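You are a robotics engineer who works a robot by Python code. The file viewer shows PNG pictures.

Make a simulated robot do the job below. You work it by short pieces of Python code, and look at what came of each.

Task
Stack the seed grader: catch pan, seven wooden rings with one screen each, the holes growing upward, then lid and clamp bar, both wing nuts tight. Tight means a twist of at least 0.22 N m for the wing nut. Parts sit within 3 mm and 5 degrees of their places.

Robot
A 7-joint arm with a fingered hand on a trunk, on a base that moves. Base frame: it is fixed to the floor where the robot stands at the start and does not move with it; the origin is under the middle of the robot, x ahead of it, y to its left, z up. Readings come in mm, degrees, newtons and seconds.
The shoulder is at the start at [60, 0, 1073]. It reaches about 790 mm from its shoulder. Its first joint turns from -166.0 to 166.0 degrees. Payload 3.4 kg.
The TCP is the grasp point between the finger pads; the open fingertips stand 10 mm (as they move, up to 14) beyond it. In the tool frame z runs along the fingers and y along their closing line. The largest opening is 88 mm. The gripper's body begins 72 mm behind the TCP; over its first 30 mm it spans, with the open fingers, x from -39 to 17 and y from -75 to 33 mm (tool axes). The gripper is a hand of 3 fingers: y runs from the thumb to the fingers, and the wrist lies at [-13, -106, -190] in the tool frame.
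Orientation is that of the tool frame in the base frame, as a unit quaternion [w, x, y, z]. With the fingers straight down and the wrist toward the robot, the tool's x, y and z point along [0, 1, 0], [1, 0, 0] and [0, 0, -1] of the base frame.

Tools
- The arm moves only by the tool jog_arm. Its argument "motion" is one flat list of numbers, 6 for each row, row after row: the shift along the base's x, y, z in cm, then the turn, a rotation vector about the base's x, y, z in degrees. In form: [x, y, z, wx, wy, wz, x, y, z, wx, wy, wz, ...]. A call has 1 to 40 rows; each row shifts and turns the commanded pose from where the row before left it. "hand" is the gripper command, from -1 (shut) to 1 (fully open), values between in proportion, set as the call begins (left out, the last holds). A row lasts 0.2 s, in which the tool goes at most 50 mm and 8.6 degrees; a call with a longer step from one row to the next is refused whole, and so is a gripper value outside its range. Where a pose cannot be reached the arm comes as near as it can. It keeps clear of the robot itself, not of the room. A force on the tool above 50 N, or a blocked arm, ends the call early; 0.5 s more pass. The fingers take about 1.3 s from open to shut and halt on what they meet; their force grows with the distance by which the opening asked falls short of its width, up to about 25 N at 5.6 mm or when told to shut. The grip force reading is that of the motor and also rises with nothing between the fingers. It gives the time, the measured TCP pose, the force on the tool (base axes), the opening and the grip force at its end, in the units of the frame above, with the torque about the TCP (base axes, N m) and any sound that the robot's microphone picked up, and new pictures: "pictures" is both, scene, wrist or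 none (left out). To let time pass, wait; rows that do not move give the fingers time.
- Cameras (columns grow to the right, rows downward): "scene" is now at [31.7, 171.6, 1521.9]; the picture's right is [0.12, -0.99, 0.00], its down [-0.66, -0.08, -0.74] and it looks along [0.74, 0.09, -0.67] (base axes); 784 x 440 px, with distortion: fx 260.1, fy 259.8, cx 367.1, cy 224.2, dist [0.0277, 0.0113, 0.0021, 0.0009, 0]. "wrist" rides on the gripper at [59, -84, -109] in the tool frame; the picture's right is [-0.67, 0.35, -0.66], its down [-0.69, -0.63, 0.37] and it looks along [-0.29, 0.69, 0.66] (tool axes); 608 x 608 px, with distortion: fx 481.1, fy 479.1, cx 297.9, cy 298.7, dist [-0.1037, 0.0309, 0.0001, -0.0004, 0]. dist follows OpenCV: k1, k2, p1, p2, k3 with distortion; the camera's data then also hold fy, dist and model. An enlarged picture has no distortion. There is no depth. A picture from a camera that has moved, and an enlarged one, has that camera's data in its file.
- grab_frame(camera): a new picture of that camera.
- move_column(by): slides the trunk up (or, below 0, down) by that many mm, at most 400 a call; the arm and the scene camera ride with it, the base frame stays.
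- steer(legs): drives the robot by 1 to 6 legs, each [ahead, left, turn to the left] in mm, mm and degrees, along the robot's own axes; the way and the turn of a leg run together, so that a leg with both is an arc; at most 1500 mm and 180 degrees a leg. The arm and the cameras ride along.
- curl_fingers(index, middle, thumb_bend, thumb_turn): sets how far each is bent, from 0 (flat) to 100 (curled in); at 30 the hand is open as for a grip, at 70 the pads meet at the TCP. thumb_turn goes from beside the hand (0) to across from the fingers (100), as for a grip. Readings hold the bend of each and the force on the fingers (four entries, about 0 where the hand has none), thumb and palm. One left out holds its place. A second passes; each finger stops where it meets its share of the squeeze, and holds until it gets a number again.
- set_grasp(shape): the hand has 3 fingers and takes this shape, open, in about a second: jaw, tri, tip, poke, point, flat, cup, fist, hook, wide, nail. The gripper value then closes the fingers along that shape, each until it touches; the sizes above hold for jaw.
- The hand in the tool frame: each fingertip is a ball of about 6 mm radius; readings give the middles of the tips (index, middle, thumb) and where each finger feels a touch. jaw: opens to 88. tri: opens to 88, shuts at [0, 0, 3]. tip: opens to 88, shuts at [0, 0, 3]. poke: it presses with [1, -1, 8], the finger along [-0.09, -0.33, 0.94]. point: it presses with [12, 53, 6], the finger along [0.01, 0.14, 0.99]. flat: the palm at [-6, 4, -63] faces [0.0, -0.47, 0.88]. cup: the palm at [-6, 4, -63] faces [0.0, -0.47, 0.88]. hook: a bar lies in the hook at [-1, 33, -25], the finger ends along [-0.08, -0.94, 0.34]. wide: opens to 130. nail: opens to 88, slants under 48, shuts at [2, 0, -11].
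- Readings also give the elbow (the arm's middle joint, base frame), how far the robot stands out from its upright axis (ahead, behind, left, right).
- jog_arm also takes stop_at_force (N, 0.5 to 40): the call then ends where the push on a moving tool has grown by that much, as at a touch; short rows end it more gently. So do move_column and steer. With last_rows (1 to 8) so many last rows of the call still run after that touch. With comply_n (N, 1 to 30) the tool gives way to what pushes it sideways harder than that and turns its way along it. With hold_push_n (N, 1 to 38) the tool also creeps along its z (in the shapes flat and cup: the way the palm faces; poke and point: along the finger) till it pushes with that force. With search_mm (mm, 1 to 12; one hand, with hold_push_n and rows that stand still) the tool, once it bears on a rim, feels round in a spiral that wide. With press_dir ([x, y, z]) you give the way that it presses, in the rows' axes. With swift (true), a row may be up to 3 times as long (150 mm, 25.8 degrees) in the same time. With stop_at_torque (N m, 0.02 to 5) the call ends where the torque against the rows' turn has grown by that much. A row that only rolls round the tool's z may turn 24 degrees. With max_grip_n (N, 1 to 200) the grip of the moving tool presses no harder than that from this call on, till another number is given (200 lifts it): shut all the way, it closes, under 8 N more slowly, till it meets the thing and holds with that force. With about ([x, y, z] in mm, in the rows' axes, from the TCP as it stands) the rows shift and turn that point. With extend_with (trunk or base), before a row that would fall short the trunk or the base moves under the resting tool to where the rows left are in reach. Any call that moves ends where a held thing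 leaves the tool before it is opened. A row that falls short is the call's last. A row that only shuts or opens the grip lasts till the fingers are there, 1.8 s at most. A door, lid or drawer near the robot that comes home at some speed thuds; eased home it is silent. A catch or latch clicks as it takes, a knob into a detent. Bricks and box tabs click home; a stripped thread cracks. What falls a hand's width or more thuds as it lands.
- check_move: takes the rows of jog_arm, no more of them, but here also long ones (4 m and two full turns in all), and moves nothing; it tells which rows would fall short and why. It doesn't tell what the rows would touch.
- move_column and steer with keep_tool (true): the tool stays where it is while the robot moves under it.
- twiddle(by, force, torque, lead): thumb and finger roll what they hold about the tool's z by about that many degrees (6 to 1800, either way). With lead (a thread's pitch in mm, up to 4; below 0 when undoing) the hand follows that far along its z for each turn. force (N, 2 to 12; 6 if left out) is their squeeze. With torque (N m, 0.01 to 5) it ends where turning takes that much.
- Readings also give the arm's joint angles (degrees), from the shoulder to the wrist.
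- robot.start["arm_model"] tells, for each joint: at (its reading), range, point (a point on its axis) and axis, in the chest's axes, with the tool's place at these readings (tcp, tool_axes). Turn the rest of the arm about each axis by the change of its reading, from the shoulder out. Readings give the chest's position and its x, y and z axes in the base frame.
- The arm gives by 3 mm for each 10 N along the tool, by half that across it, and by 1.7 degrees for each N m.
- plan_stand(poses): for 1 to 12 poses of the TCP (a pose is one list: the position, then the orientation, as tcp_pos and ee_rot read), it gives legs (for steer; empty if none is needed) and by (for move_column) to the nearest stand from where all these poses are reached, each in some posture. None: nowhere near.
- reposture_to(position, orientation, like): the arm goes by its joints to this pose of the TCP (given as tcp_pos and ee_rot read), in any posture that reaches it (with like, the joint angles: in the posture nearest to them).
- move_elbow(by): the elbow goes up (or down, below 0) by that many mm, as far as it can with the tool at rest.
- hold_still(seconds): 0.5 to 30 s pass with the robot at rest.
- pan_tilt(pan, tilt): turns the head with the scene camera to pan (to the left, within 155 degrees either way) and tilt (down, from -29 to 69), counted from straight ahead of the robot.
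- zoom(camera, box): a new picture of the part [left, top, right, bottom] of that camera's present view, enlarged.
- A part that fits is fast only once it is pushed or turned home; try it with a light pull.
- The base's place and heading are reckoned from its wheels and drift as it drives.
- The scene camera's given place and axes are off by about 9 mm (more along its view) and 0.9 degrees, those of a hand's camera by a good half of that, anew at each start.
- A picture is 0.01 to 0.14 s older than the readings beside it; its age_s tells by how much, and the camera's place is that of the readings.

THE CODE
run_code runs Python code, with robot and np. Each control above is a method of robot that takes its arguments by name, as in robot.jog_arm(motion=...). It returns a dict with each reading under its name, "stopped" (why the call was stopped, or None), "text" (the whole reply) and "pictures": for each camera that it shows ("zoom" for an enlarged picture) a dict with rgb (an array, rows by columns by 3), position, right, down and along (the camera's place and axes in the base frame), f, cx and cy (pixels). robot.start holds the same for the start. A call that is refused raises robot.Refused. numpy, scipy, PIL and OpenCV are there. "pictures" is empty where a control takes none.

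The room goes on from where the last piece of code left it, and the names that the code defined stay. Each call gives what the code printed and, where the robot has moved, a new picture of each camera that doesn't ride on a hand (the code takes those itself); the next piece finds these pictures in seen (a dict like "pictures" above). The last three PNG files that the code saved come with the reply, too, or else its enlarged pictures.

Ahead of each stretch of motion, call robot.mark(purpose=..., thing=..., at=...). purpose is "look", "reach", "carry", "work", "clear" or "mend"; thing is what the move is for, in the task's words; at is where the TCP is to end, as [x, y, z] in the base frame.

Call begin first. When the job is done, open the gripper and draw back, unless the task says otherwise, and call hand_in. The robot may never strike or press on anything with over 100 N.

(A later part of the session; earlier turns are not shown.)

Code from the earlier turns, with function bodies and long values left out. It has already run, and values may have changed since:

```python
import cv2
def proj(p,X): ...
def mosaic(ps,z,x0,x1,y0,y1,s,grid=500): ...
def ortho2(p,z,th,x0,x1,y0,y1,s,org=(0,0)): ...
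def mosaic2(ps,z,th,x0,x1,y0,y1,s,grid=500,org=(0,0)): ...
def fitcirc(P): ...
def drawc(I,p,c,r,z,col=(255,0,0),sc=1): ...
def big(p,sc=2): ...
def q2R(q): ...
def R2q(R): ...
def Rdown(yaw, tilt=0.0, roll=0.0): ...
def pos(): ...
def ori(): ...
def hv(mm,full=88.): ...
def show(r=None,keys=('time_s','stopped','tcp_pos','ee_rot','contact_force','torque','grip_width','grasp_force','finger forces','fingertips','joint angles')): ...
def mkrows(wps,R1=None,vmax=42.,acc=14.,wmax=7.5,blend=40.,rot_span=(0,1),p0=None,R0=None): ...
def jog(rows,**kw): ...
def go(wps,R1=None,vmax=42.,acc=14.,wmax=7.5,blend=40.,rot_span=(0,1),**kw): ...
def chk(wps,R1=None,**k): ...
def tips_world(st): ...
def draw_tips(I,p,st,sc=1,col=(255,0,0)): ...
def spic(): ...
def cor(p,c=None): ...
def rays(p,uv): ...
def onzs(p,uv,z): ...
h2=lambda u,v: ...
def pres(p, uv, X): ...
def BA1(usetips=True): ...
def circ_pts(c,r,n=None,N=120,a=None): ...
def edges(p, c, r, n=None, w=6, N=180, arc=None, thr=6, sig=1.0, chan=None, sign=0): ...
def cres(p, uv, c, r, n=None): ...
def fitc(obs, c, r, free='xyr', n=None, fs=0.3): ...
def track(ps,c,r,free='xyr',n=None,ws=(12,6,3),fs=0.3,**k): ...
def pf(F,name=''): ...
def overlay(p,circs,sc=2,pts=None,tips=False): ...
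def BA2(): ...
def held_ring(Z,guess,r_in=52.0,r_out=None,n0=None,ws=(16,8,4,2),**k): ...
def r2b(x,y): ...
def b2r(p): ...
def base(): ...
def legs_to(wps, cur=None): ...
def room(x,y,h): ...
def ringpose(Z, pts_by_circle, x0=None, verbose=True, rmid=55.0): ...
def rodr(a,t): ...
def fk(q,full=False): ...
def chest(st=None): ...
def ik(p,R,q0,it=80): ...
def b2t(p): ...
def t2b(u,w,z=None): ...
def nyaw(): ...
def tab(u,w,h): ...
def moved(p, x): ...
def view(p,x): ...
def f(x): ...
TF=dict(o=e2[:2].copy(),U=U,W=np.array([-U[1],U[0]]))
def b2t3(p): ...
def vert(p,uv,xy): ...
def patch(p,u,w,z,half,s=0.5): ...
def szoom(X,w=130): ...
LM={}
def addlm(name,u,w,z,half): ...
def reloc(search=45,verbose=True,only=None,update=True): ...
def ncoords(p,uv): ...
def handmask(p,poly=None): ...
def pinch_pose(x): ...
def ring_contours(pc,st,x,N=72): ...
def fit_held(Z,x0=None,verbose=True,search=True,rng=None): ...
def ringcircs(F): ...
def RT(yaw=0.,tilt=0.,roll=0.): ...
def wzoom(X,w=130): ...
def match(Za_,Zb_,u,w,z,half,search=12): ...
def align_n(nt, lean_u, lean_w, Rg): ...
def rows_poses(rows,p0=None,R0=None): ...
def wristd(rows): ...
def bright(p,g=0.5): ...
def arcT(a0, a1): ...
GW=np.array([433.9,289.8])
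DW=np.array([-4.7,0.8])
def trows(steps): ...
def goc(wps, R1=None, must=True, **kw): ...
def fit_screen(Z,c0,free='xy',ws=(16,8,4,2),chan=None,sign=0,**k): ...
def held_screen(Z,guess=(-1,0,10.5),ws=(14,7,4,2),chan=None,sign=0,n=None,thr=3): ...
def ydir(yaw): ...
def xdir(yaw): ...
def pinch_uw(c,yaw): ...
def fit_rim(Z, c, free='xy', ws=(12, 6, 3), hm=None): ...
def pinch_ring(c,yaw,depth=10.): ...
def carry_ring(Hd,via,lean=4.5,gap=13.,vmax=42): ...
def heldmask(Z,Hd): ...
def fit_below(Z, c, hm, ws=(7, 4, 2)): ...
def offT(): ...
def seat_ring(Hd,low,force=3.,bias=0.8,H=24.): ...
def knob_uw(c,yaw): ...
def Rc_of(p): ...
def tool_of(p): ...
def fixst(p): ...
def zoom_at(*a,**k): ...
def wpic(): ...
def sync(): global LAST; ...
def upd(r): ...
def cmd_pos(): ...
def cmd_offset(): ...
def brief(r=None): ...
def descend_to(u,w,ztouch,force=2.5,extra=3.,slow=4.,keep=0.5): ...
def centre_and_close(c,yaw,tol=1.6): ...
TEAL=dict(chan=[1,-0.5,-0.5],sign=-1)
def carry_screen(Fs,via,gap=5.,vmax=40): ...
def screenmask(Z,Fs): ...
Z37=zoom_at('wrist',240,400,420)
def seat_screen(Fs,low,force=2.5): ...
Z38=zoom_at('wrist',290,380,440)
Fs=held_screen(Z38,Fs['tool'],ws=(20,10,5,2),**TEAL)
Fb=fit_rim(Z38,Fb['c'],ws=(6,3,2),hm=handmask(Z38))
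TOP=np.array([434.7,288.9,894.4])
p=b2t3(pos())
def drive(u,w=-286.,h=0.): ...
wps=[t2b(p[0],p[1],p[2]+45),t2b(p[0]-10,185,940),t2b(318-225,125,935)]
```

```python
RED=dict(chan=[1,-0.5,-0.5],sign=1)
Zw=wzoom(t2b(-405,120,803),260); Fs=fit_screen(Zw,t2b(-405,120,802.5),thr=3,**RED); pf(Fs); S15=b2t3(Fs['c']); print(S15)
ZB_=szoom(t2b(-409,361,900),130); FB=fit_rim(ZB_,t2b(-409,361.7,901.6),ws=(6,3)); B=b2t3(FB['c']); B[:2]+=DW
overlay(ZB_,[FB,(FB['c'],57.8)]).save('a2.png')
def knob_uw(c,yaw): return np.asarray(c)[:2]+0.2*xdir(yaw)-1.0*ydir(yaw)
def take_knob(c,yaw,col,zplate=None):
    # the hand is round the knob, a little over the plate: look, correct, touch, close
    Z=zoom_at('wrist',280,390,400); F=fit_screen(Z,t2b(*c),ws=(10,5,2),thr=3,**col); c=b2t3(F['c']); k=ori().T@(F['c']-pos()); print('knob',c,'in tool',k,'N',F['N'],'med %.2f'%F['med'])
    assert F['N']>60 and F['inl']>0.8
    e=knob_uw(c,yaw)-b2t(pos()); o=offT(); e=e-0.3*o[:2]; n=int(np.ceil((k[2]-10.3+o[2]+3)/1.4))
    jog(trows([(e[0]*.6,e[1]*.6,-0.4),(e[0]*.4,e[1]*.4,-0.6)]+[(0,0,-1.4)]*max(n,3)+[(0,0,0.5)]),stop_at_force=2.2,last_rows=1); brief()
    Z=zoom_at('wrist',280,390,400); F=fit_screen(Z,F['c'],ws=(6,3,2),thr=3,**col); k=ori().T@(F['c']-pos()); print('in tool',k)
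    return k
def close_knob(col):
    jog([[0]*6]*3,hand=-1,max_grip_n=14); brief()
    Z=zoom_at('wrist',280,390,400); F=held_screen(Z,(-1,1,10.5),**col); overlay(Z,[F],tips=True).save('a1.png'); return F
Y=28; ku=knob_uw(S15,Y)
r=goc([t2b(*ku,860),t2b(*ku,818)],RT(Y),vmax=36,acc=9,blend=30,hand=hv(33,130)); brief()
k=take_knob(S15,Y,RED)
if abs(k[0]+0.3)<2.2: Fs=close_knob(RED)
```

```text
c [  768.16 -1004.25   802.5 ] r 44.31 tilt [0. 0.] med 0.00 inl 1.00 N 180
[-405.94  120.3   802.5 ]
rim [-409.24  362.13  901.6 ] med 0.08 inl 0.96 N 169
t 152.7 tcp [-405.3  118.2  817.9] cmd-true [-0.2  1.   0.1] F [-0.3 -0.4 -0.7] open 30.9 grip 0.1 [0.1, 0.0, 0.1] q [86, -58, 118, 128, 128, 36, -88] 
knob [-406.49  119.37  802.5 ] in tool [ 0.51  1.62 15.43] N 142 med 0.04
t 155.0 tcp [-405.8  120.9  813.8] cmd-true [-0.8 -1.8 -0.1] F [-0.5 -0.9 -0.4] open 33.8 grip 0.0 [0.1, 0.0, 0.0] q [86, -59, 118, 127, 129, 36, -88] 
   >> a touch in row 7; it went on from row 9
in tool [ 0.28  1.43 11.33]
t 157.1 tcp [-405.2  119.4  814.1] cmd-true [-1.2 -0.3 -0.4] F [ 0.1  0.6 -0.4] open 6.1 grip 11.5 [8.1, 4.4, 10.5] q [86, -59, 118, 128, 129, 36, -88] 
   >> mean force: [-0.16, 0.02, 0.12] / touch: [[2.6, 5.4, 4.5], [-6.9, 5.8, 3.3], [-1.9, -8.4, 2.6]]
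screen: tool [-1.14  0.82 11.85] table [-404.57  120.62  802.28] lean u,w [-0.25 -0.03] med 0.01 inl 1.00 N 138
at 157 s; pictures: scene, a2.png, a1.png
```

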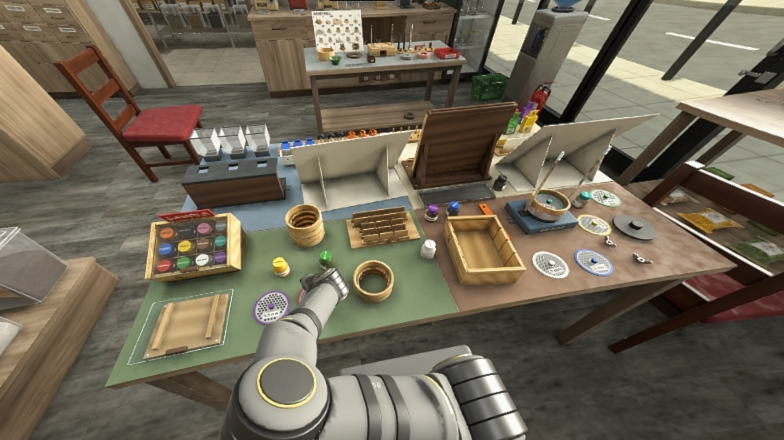

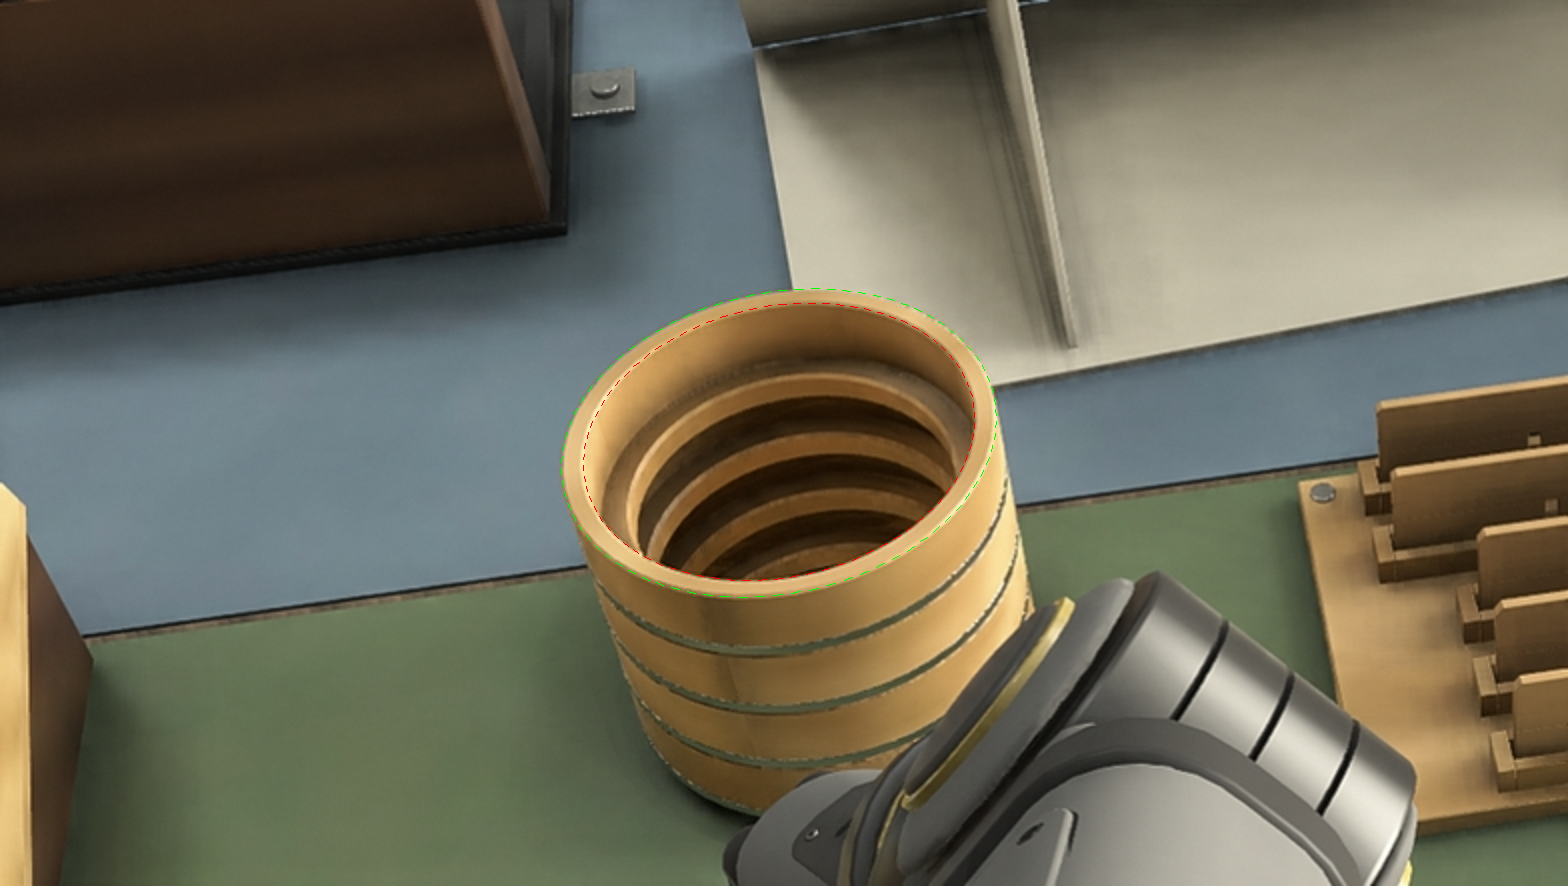

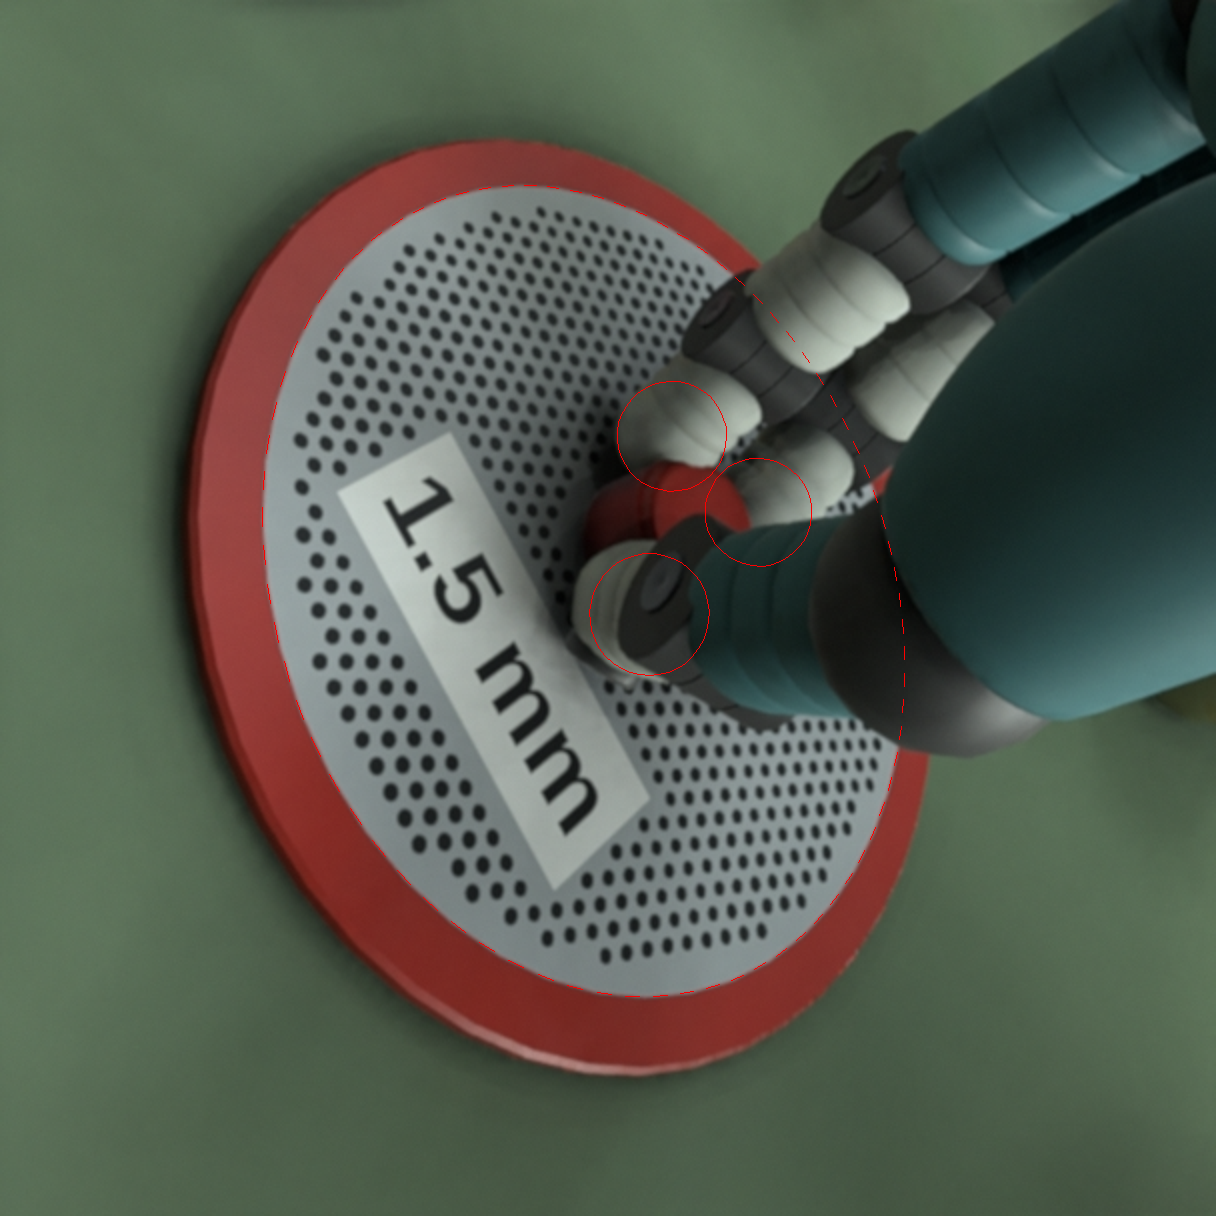

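```python
def screen_to_ring(Fs,Bc,yaw,col,name):
    robot.mark(purpose='carry',thing=name,at=[float(x) for x in t2b(Bc[0],Bc[1],Bc[2]-7)])
    R1=align_n(Fs['nt'],0,0,RT(yaw)); pre=t2b(Bc[0],Bc[1],Bc[2]+7)-R1@Fs['tool']; tp=b2t3(pre); p=b2t3(pos()); zc=max(tp[2]+14,895)
    goc([t2b(p[0],p[1],zc),t2b(tp[0],tp[1],zc),pre],R1,vmax=34,acc=7,blend=[36,12],rot_span=(0.2,0.8)); brief()
    Z=zoom_at('wrist',240,400,420); Fs=held_screen(Z,Fs['tool'],**col)
    Fb=fit_rim(Z,t2b(*Bc),ws=(10,5,2),hm=screenmask(Z,Fs)); overlay(Z,[Fs,Fb,(Fb['c'],57.8)],pts=Fb['pts']).save('a1.png')
    return Fs,Fb
def finish_screen(Fs,Fb,col):
    assert Fs['inl']>0.9 and Fb['inl']>0.8 and np.linalg.norm((Fs['c']-Fb['c'])[:2])<7
    seat_screen(Fs,b2t3(Fb['c']))
    Z=zoom_at('wrist',290,380,440); Fs=held_screen(Z,Fs['tool'],ws=(20,10,5,2),**col)
    Fb=fit_rim(Z,Fb['c'],ws=(6,3,2),hm=handmask(Z)); overlay(Z,[Fs,Fb,(Fb['c'],57.8)]).save('a2.png'); print('below the rim by %.1f'%(Fb['c'][2]-Fs['c'][2]))
    return Fs,Fb
Fs,Fb=screen_to_ring(Fs,B,22,RED,'1.5 mm screen (into its ring)')
Fs,Fb=finish_screen(Fs,Fb,RED)
```

```text
t 160.8 tcp [-415.6  362.4  920.6] cmd-true [ 0.9 -0.8 -0.1] F [ 0.1  0.8 -1.6] open 5.7 grip 14.2 [8.8, 6.2, 12.2] q [128, -70, 115, 61, 80, 47, -34] 
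   >> touch: [[3.5, 5.4, 3.0], [-7.8, 6.7, 3.4], [-0.4, -6.0, 3.0]]
screen: tool [-1.08  1.48 11.32] table [-415.2   364.2   909.25] lean u,w [-0.68  0.88] med 0.00 inl 1.00 N 134
rim [-414.14  364.75  901.6 ] med 0.06 inl 1.00 N 80
t 164.0 tcp [-414.2  362.7  895. ] cmd-true [-0.  -0.1 -0.2] F [ 0.2 -0.8  0.7] open 6.4 grip 14.1 [11.1, 10.0, 13.9] q [129, -72, 117, 61, 82, 44, -36] | stopped
   >> touch: [[3.2, 5.5, 3.3], [-6.8, 7.1, 3.6], [-1.6, -7.5, 1.6]] / stopped in row 13
expected z 894.9
screen: tool [-1.97  1.47 11.19] table [-412.99  364.79  883.77] lean u,w [-0.13  0.08] med 0.03 inl 1.00 N 108
rim [-413.57  364.24  901.6 ] med 0.12 inl 1.00 N 116
below the rim by 17.8
at 164 s; pictures: scene, a1.png, a2.png
```

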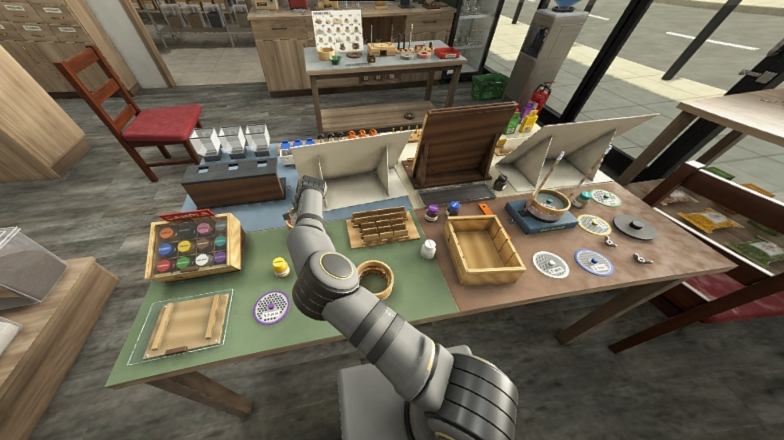

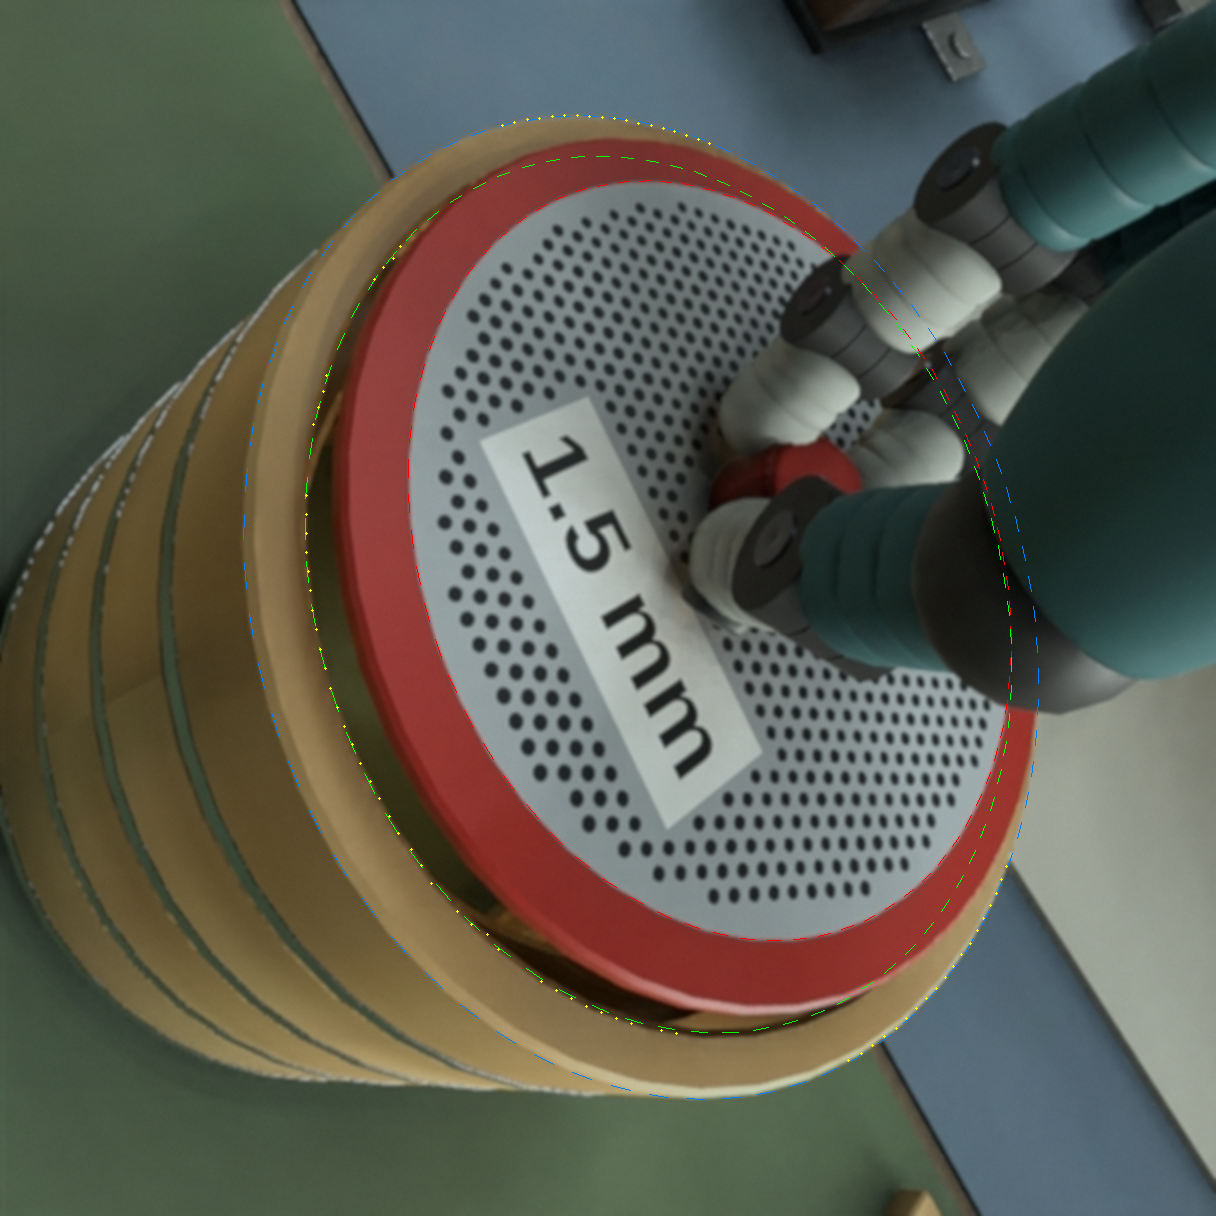

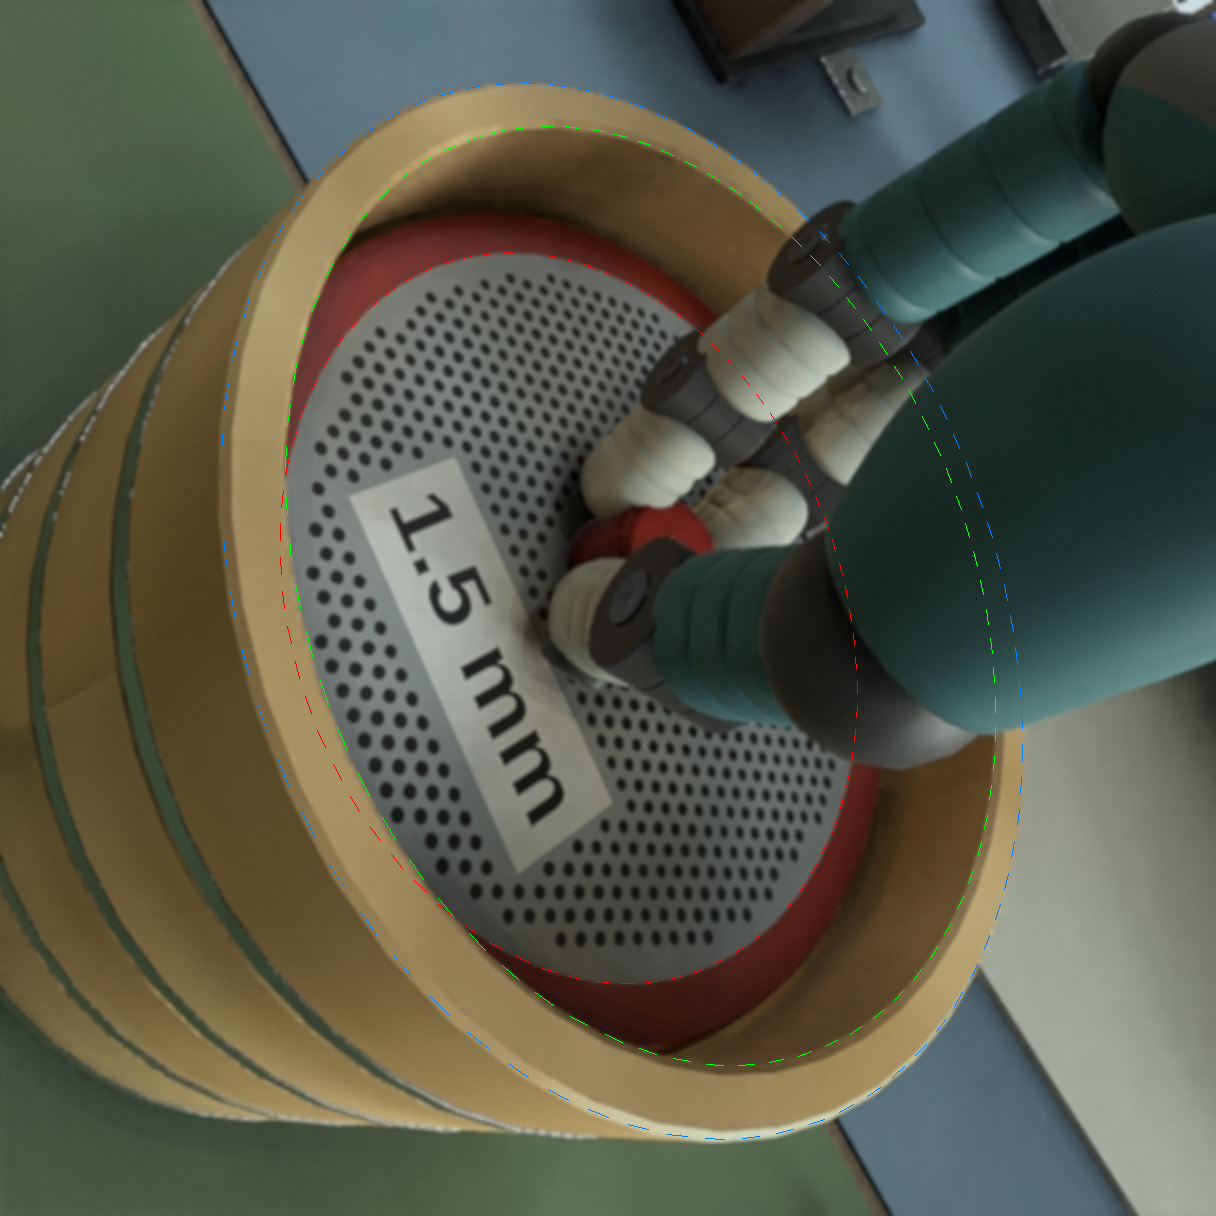

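```python
def pinch_ring(c,yaw,depth=10.):
    pu=pinch_uw(c,yaw); p=b2t3(pos()); o=offT(); dz=c[2]-depth+2.8-(p[2]+o[2]); du,dw=pu-p[:2]-0.7*o[:2]
    jog(trows([(du/2,dw/2,dz*0.25),(du/2,dw/2,dz*0.35),(0,0,dz*0.25),(0,0,dz*0.15)])); brief()
    jog([[0]*6]*2,hand=-1,max_grip_n=200); brief()
def hop_and_pinch(Bc,yaw,name):
    pu=pinch_uw(Bc,yaw); p=b2t3(pos())
    robot.mark(purpose='reach',thing=name,at=[float(x) for x in t2b(*pu,Bc[2]-6)])
    goc([t2b(p[0],p[1],Bc[2]+24),t2b(*pu,Bc[2]+24),t2b(*pu,Bc[2]-8.8+2.8)],RT(yaw,-7),vmax=22,acc=7,blend=[14,12],rot_span=(0.1,0.75),pre=2,hand=hv(28,130)); brief()
    print('ring in tool',ori().T@(t2b(*Bc)-pos()))
    jog([[0]*6]*2,hand=-1,max_grip_n=200); brief()
def lift_and_look(x0,name):
    robot.mark(purpose='carry',thing=name,at=[float(x) for x in t2b(GW[0],GW[1]-55,TOP[2]+18)])
    goc([pos()+[0,0,34]],None,vmax=13,acc=4); brief()
    Z=zoom_at('wrist',300,320,400); H=fit_held(Z,x0,rng=(6,8,3)); overlay(Z,ringcircs(H),pts=H['pts']).save('a1.png'); return H
B=b2t3(Fb['c']); B[2]=902.2
hop_and_pinch(B,22,'wooden ring 2 with the 1.5 mm screen')
Hd=lift_and_look([0,14,2,8,0,0],'wooden ring 2 with the 1.5 mm screen')
```

```text
t 167.3 tcp [-395.9  313.2  895.7] cmd-true [1.8 0.  0.4] F [-0.4 -0.6  0.2] open 26.1 grip 0.0 [0.1, 0.0, 0.0] q [117, -59, 121, 90, 100, 33, -65] 
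ring in tool [-2.97 54.31 -0.  ]
t 169.1 tcp [-395.8  313.2  895.5] cmd-true [1.6 0.  0.5] F [ 0.2 -0.3  0.6] open 0.3 grip 25.2 [15.5, 7.0, 22.7] q [117, -60, 121, 90, 100, 33, -65] 
   >> mean force: [-0.1, -0.1, 0.02] / touch: [[5.2, 4.5, 3.2], [-7.1, 2.7, 3.2], [0.3, -3.0, 2.4]]
t 170.7 tcp [-396.5  312.5  929.3] cmd-true [0.8 0.5 0.3] F [ 0.9  0.2 -1.1] open 0.2 grip 25.4 [16.1, 8.9, 24.9] q [115, -57, 117, 90, 93, 36, -58] 
   >> touch: [[4.9, 4.0, 3.1], [-7.4, 2.8, 2.8], [0.3, -1.6, 2.6]]
held: yaw -2.4 tilt 14.1 roll 0.7 depth 9.7 slack 0.7 0.0 | table c [-418.97  364.15  928.92] lean u,w [-2.2   7.17] med 0.12 N 153
at 171 s; pictures: scene, a1.png
```

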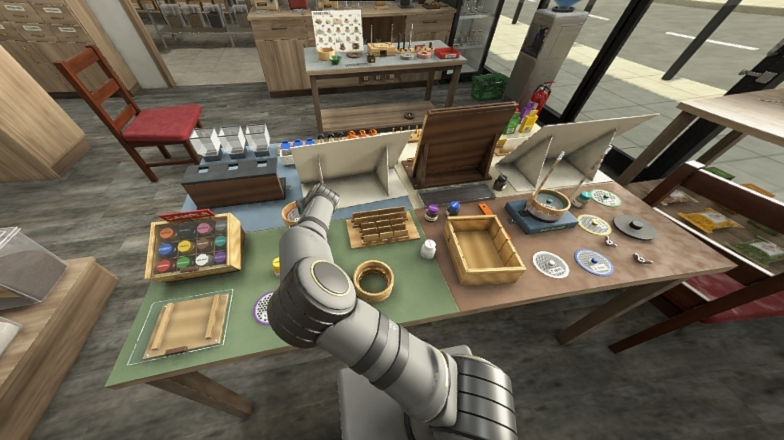

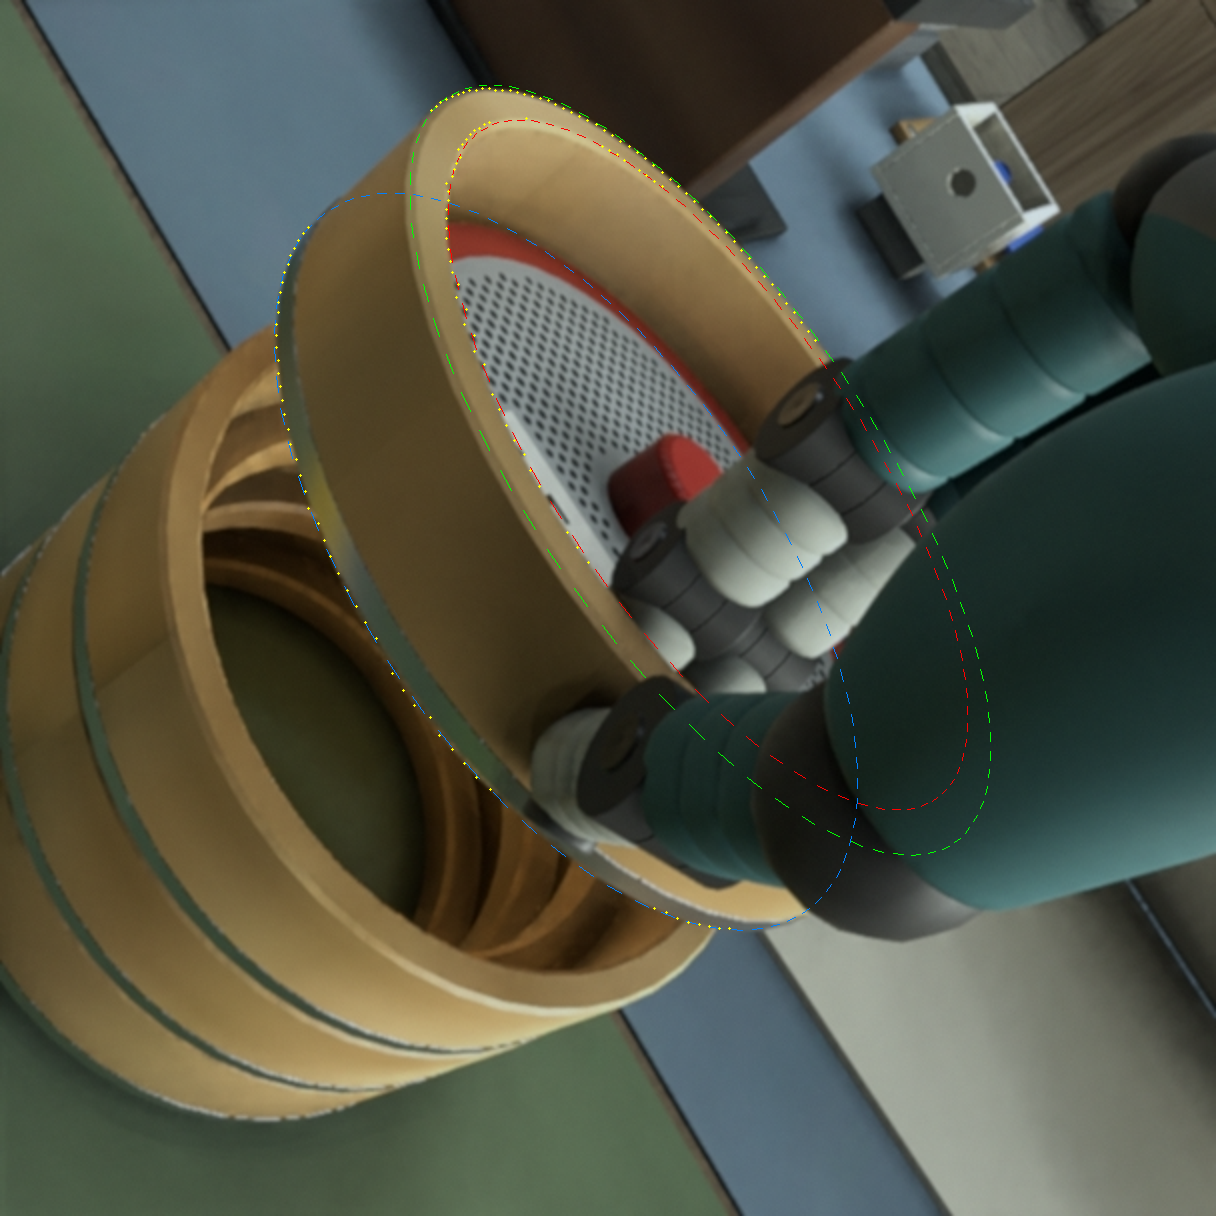

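```python
def ring_trip_back(Hd,ustand=318.):
    ub=b2t(base())[0]; p=b2t3(pos()); R1=align_n(Hd['nt'],0,5,RT(0,-6)); zc=max(958.,TOP[2]+29+13+10)
    goc([t2b(p[0]+10,p[1]-10,zc-5),t2b(ub+GW[0]-ustand,138,zc)],R1,vmax=44,acc=9,blend=25); brief()
    drive(ustand,-283)
def ring_in(Hd,lean=5.,gap=13.,bias=1.0):
    R1=align_n(Hd['nt'],0,lean,RT(0,-6)); pre=t2b(TOP[0],TOP[1]+bias,TOP[2]+29+gap)-R1@Hd['ct']; tp=b2t3(pre)
    goc([t2b(tp[0],tp[1]-60,tp[2]+16),t2b(tp[0],tp[1]-5,tp[2]+8),pre],R1,vmax=28,acc=7,blend=[20,12]); brief()
def look_ring(Hd):
    Z=zoom_at('wrist',290,340,440); H=fit_held(Z,Hd['x'],rng=(7.5,4,6)); Fb=fit_below(Z,t2b(*TOP),heldmask(Z,H))
    overlay(bright(Z,.7),ringcircs(H)+[Fb,(Fb['c'],57.8)],pts=Fb['pts']).save('a1.png'); return H,Fb
for n in ('s15','junction'): LM.pop(n,None)
ring_trip_back(Hd)
Z=zoom_at('wrist',300,320,400); Hd=fit_held(Z,Hd['x'],rng=(7.5,4,6))
ring_in(Hd); Hd,Fb=look_ring(Hd)
```

```text
t 174.0 tcp [-58.3 138.3 958. ] cmd-true [-0.4 -0.4  0. ] F [ 0.1 -0.1 -1.7] open 0.2 grip 25.4 [16.0, 8.9, 24.2] q [117, -27, 84, 140, 102, 44, -108] 
   >> touch: [[4.4, 3.6, 2.9], [-7.9, 1.6, 1.8], [0.8, -2.8, 3.0]]
[[4.2, -492.2, 1.21]]
t 176.9 tcp [430.8 133.5 958.7] cmd-true [-0.3 -0.8 -1.2] F [ 1.   0.  -1.1] open 0.3 grip 25.0 [16.4, 9.1, 24.7] q [117, -27, 84, 140, 102, 44, -108] 
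   >> touch: [[4.7, 3.9, 3.0], [-8.1, 2.3, 1.4], [1.6, -3.2, 3.3]]
reloc: turn -0.24, shift at grader [ 5.84 -4.23] inliers 10/10 oregano(0.1,0.1) turmeric(0.1,0.0) salt(0.0,-0.0) k1(-0.1,-0.2) s7(-0.0,0.1) s5(-0.0,0.1) pepper(0.0,0.3) boxc(-0.1,0.0) sheetc(0.1,-0.3) nut2(-0.2,-0.1)
robot in table frame [ 310.68 -285.04] heading -1.3
held: yaw 0.9 tilt 14.8 roll 0.9 depth 9.8 slack 0.6 -0.0 | table c [428.07 194.02 960.5 ] lean u,w [0.21 5.24] med 0.23 N 182
t 179.0 tcp [433.1 233.7 935.4] cmd-true [-0.4 -0.2 -1.2] F [-0.4 -0.4 -1.2] open 0.4 grip 24.7 [16.4, 10.6, 25.3] q [142, -40, 112, 120, 109, 44, -101] 
   >> touch: [[6.9, 3.3, 3.2], [-7.8, 2.8, 2.0], [1.2, -3.5, 2.6]]
held: yaw -1.2 tilt 14.8 roll 0.6 depth 9.9 slack 0.4 0.0 | table c [432.99 289.81 937.48] lean u,w [-0.16  5.17] med 0.28 N 187
below [436.04 288.66 894.4 ] med 0.12 inl 1.00 N 62
at 179 s; pictures: scene, a1.png
```

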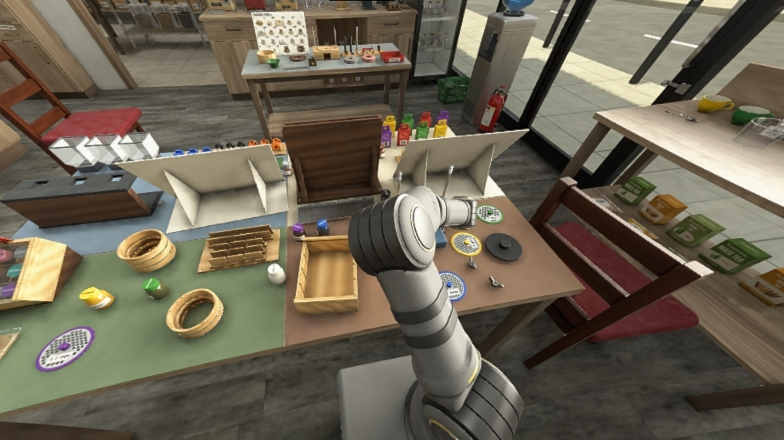

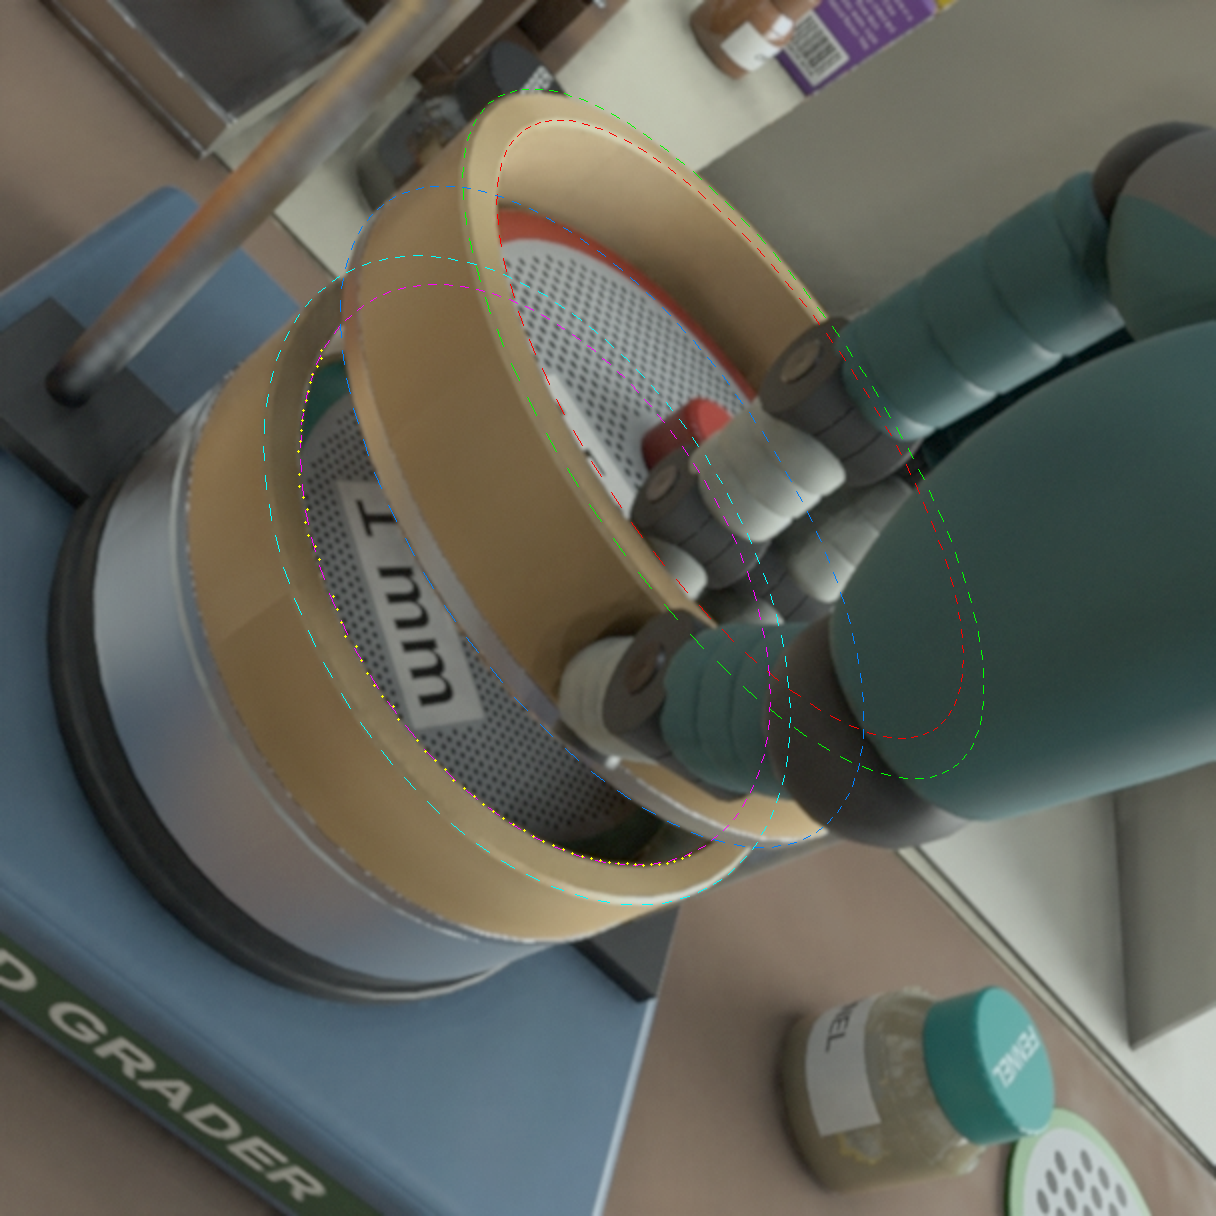

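```python
def seat_ring(Hd,low,force=3.,bias=(0,1.2),H=24.):
    low=np.asarray(low,float); c=b2t3(Hd['c']); p=b2t3(pos()); n=Hd['n']; ln=np.array([n[:2]@TF['U'],n[:2]@TF['W']])
    want=p[:2]+(low[:2]+bias-c[:2])+np.array([ln[0]*12,ln[1]*7.5])
    zfin=p[2]+(low[2]+H-c[2])-55*ln[1]
    o=offT(); e=want-p[:2]-0.6*o[:2]; dz=zfin-2.5-(p[2]+o[2]); rest=dz+9; k=int(np.ceil(abs(rest)/2.4))
    r=jog(trows([(e[0]*.5,e[1]*.5,-2),(e[0]*.5,e[1]*.5,-3.5),(0,0,-3.5)]+[(0,0,rest/k)]*k),stop_at_force=force); brief(); print('miss',b2t3(pos())-np.r_[want,zfin])
    Z=zoom_at('wrist',300,320,420); H2=fit_held(Z,Hd['x']-[0,np.degrees(ln[1]),0,0,0,0],rng=(6,4,3))
    overlay(bright(Z,.7),ringcircs(H2)+[(t2b(*low),57.8)]).save('a2.png'); print('against its place',b2t3(H2['c'])-low-[0,0,H])
    return H2
low=b2t3(Fb['c'])
Hd=seat_ring(Hd,low,bias=(-0.7,1.2))
```

```text
t 181.4 tcp [435.8 236.1 910.8] cmd-true [-0.6 -1.6 -1.5] F [-0.2  0.1 -1. ] open 0.3 grip 25.0 [15.9, 9.9, 24.5] q [145, -44, 115, 119, 115, 46, -105] 
   >> touch: [[6.9, 4.5, 3.2], [-8.5, 3.1, 2.9], [0.9, -3.0, 2.9]]
miss [ 0.41  1.67 -0.61]
held: yaw -1.5 tilt 10.3 roll 0.5 depth 10.4 slack -0.0 -0.0 | table c [435.38 291.13 917.87] lean u,w [-0.25  0.47] med 0.32 N 176
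against its place [-0.66  2.47 -0.53]
at 181 s; pictures: scene, a2.png
```

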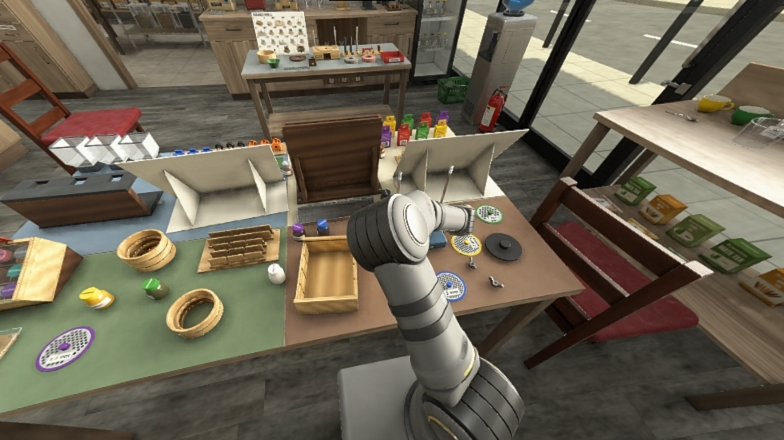

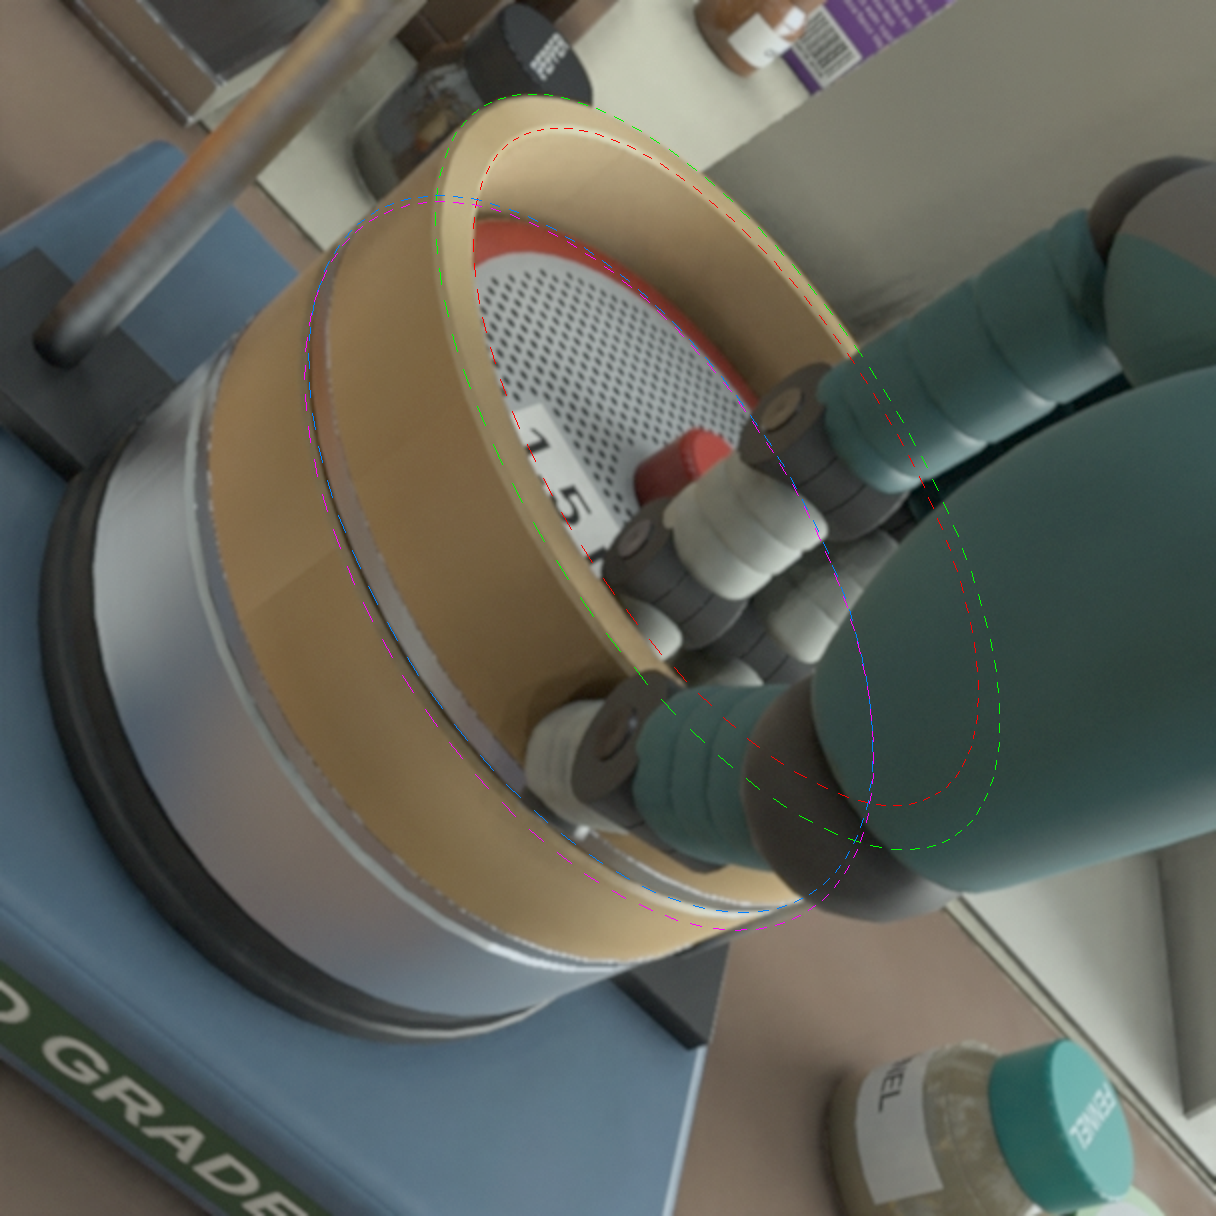

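```python
def scene_rim(c,name=None):
    Z=szoom(t2b(c[0]-DW[0],c[1]-DW[1],c[2]-10),130); F=fit_rim(Z,t2b(c[0]-DW[0],c[1]-DW[1],c[2]),ws=(7,4,2)); r=b2t3(F['c']); r[:2]+=DW
    if name: overlay(Z,[F,(F['c'],57.8)]).save(name)
    print('   ->',r); return r
def to_ring_A(Ac,name,yaw=52):
    pu=pinch_uw(Ac,yaw); p=b2t3(pos()); zc=max(935,p[2]+36)
    robot.mark(purpose='reach',thing=name,at=[float(x) for x in t2b(*pu,Ac[2]-6.7)])
    wps=[t2b(p[0],p[1],p[2]+40),t2b(p[0]-20,170,zc),t2b(60,120,935),t2b(*pu,915),t2b(*pu,Ac[2]-9.5+2.8)]
    goc(wps,RT(yaw,-4),vmax=46,acc=10,blend=[20,40,60,30],rot_span=(0.12,0.85),pre=3,hand=hv(30,130)); brief()
    Z=zoom_at('wrist',320,300,400); F=fit_rim(Z,t2b(*Ac),ws=(10,5,2),hm=handmask(Z)); k=ori().T@(F['c']-pos()); print('ring in tool',k)
    overlay(Z,[F,(F['c'],57.8)],tips=True).save('a1.png'); return b2t3(F['c']),k
A=scene_rim([-231,128,854.0]); A[1]+=1.2
A,k=to_ring_A(A,'wooden ring 3')
TOP=scene_rim([434.7,290.5,918.4],'a2.png')
```

```text
rim [-223.51  123.2   854.  ] med 0.07 inl 0.99 N 167
   -> [-228.21  124.    854.  ]
t 188.0 tcp [-185.8   92.   847.1] cmd-true [-0.  -1.4  0.2] F [ 0.4 -0.5 -0.5] open 27.5 grip 0.0 [0.1, 0.0, 0.0] q [87, -64, 128, 84, 93, 27, -55] 
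rim [-228.27  126.59  854.  ] med 0.11 inl 1.00 N 77
ring in tool [-1.25 55.05 -3.44]
rim [440.6  289.25 918.4 ] med 0.09 inl 0.92 N 167
   -> [435.9  290.05 918.4 ]
at 188 s; pictures: scene, a1.png, a2.png
```

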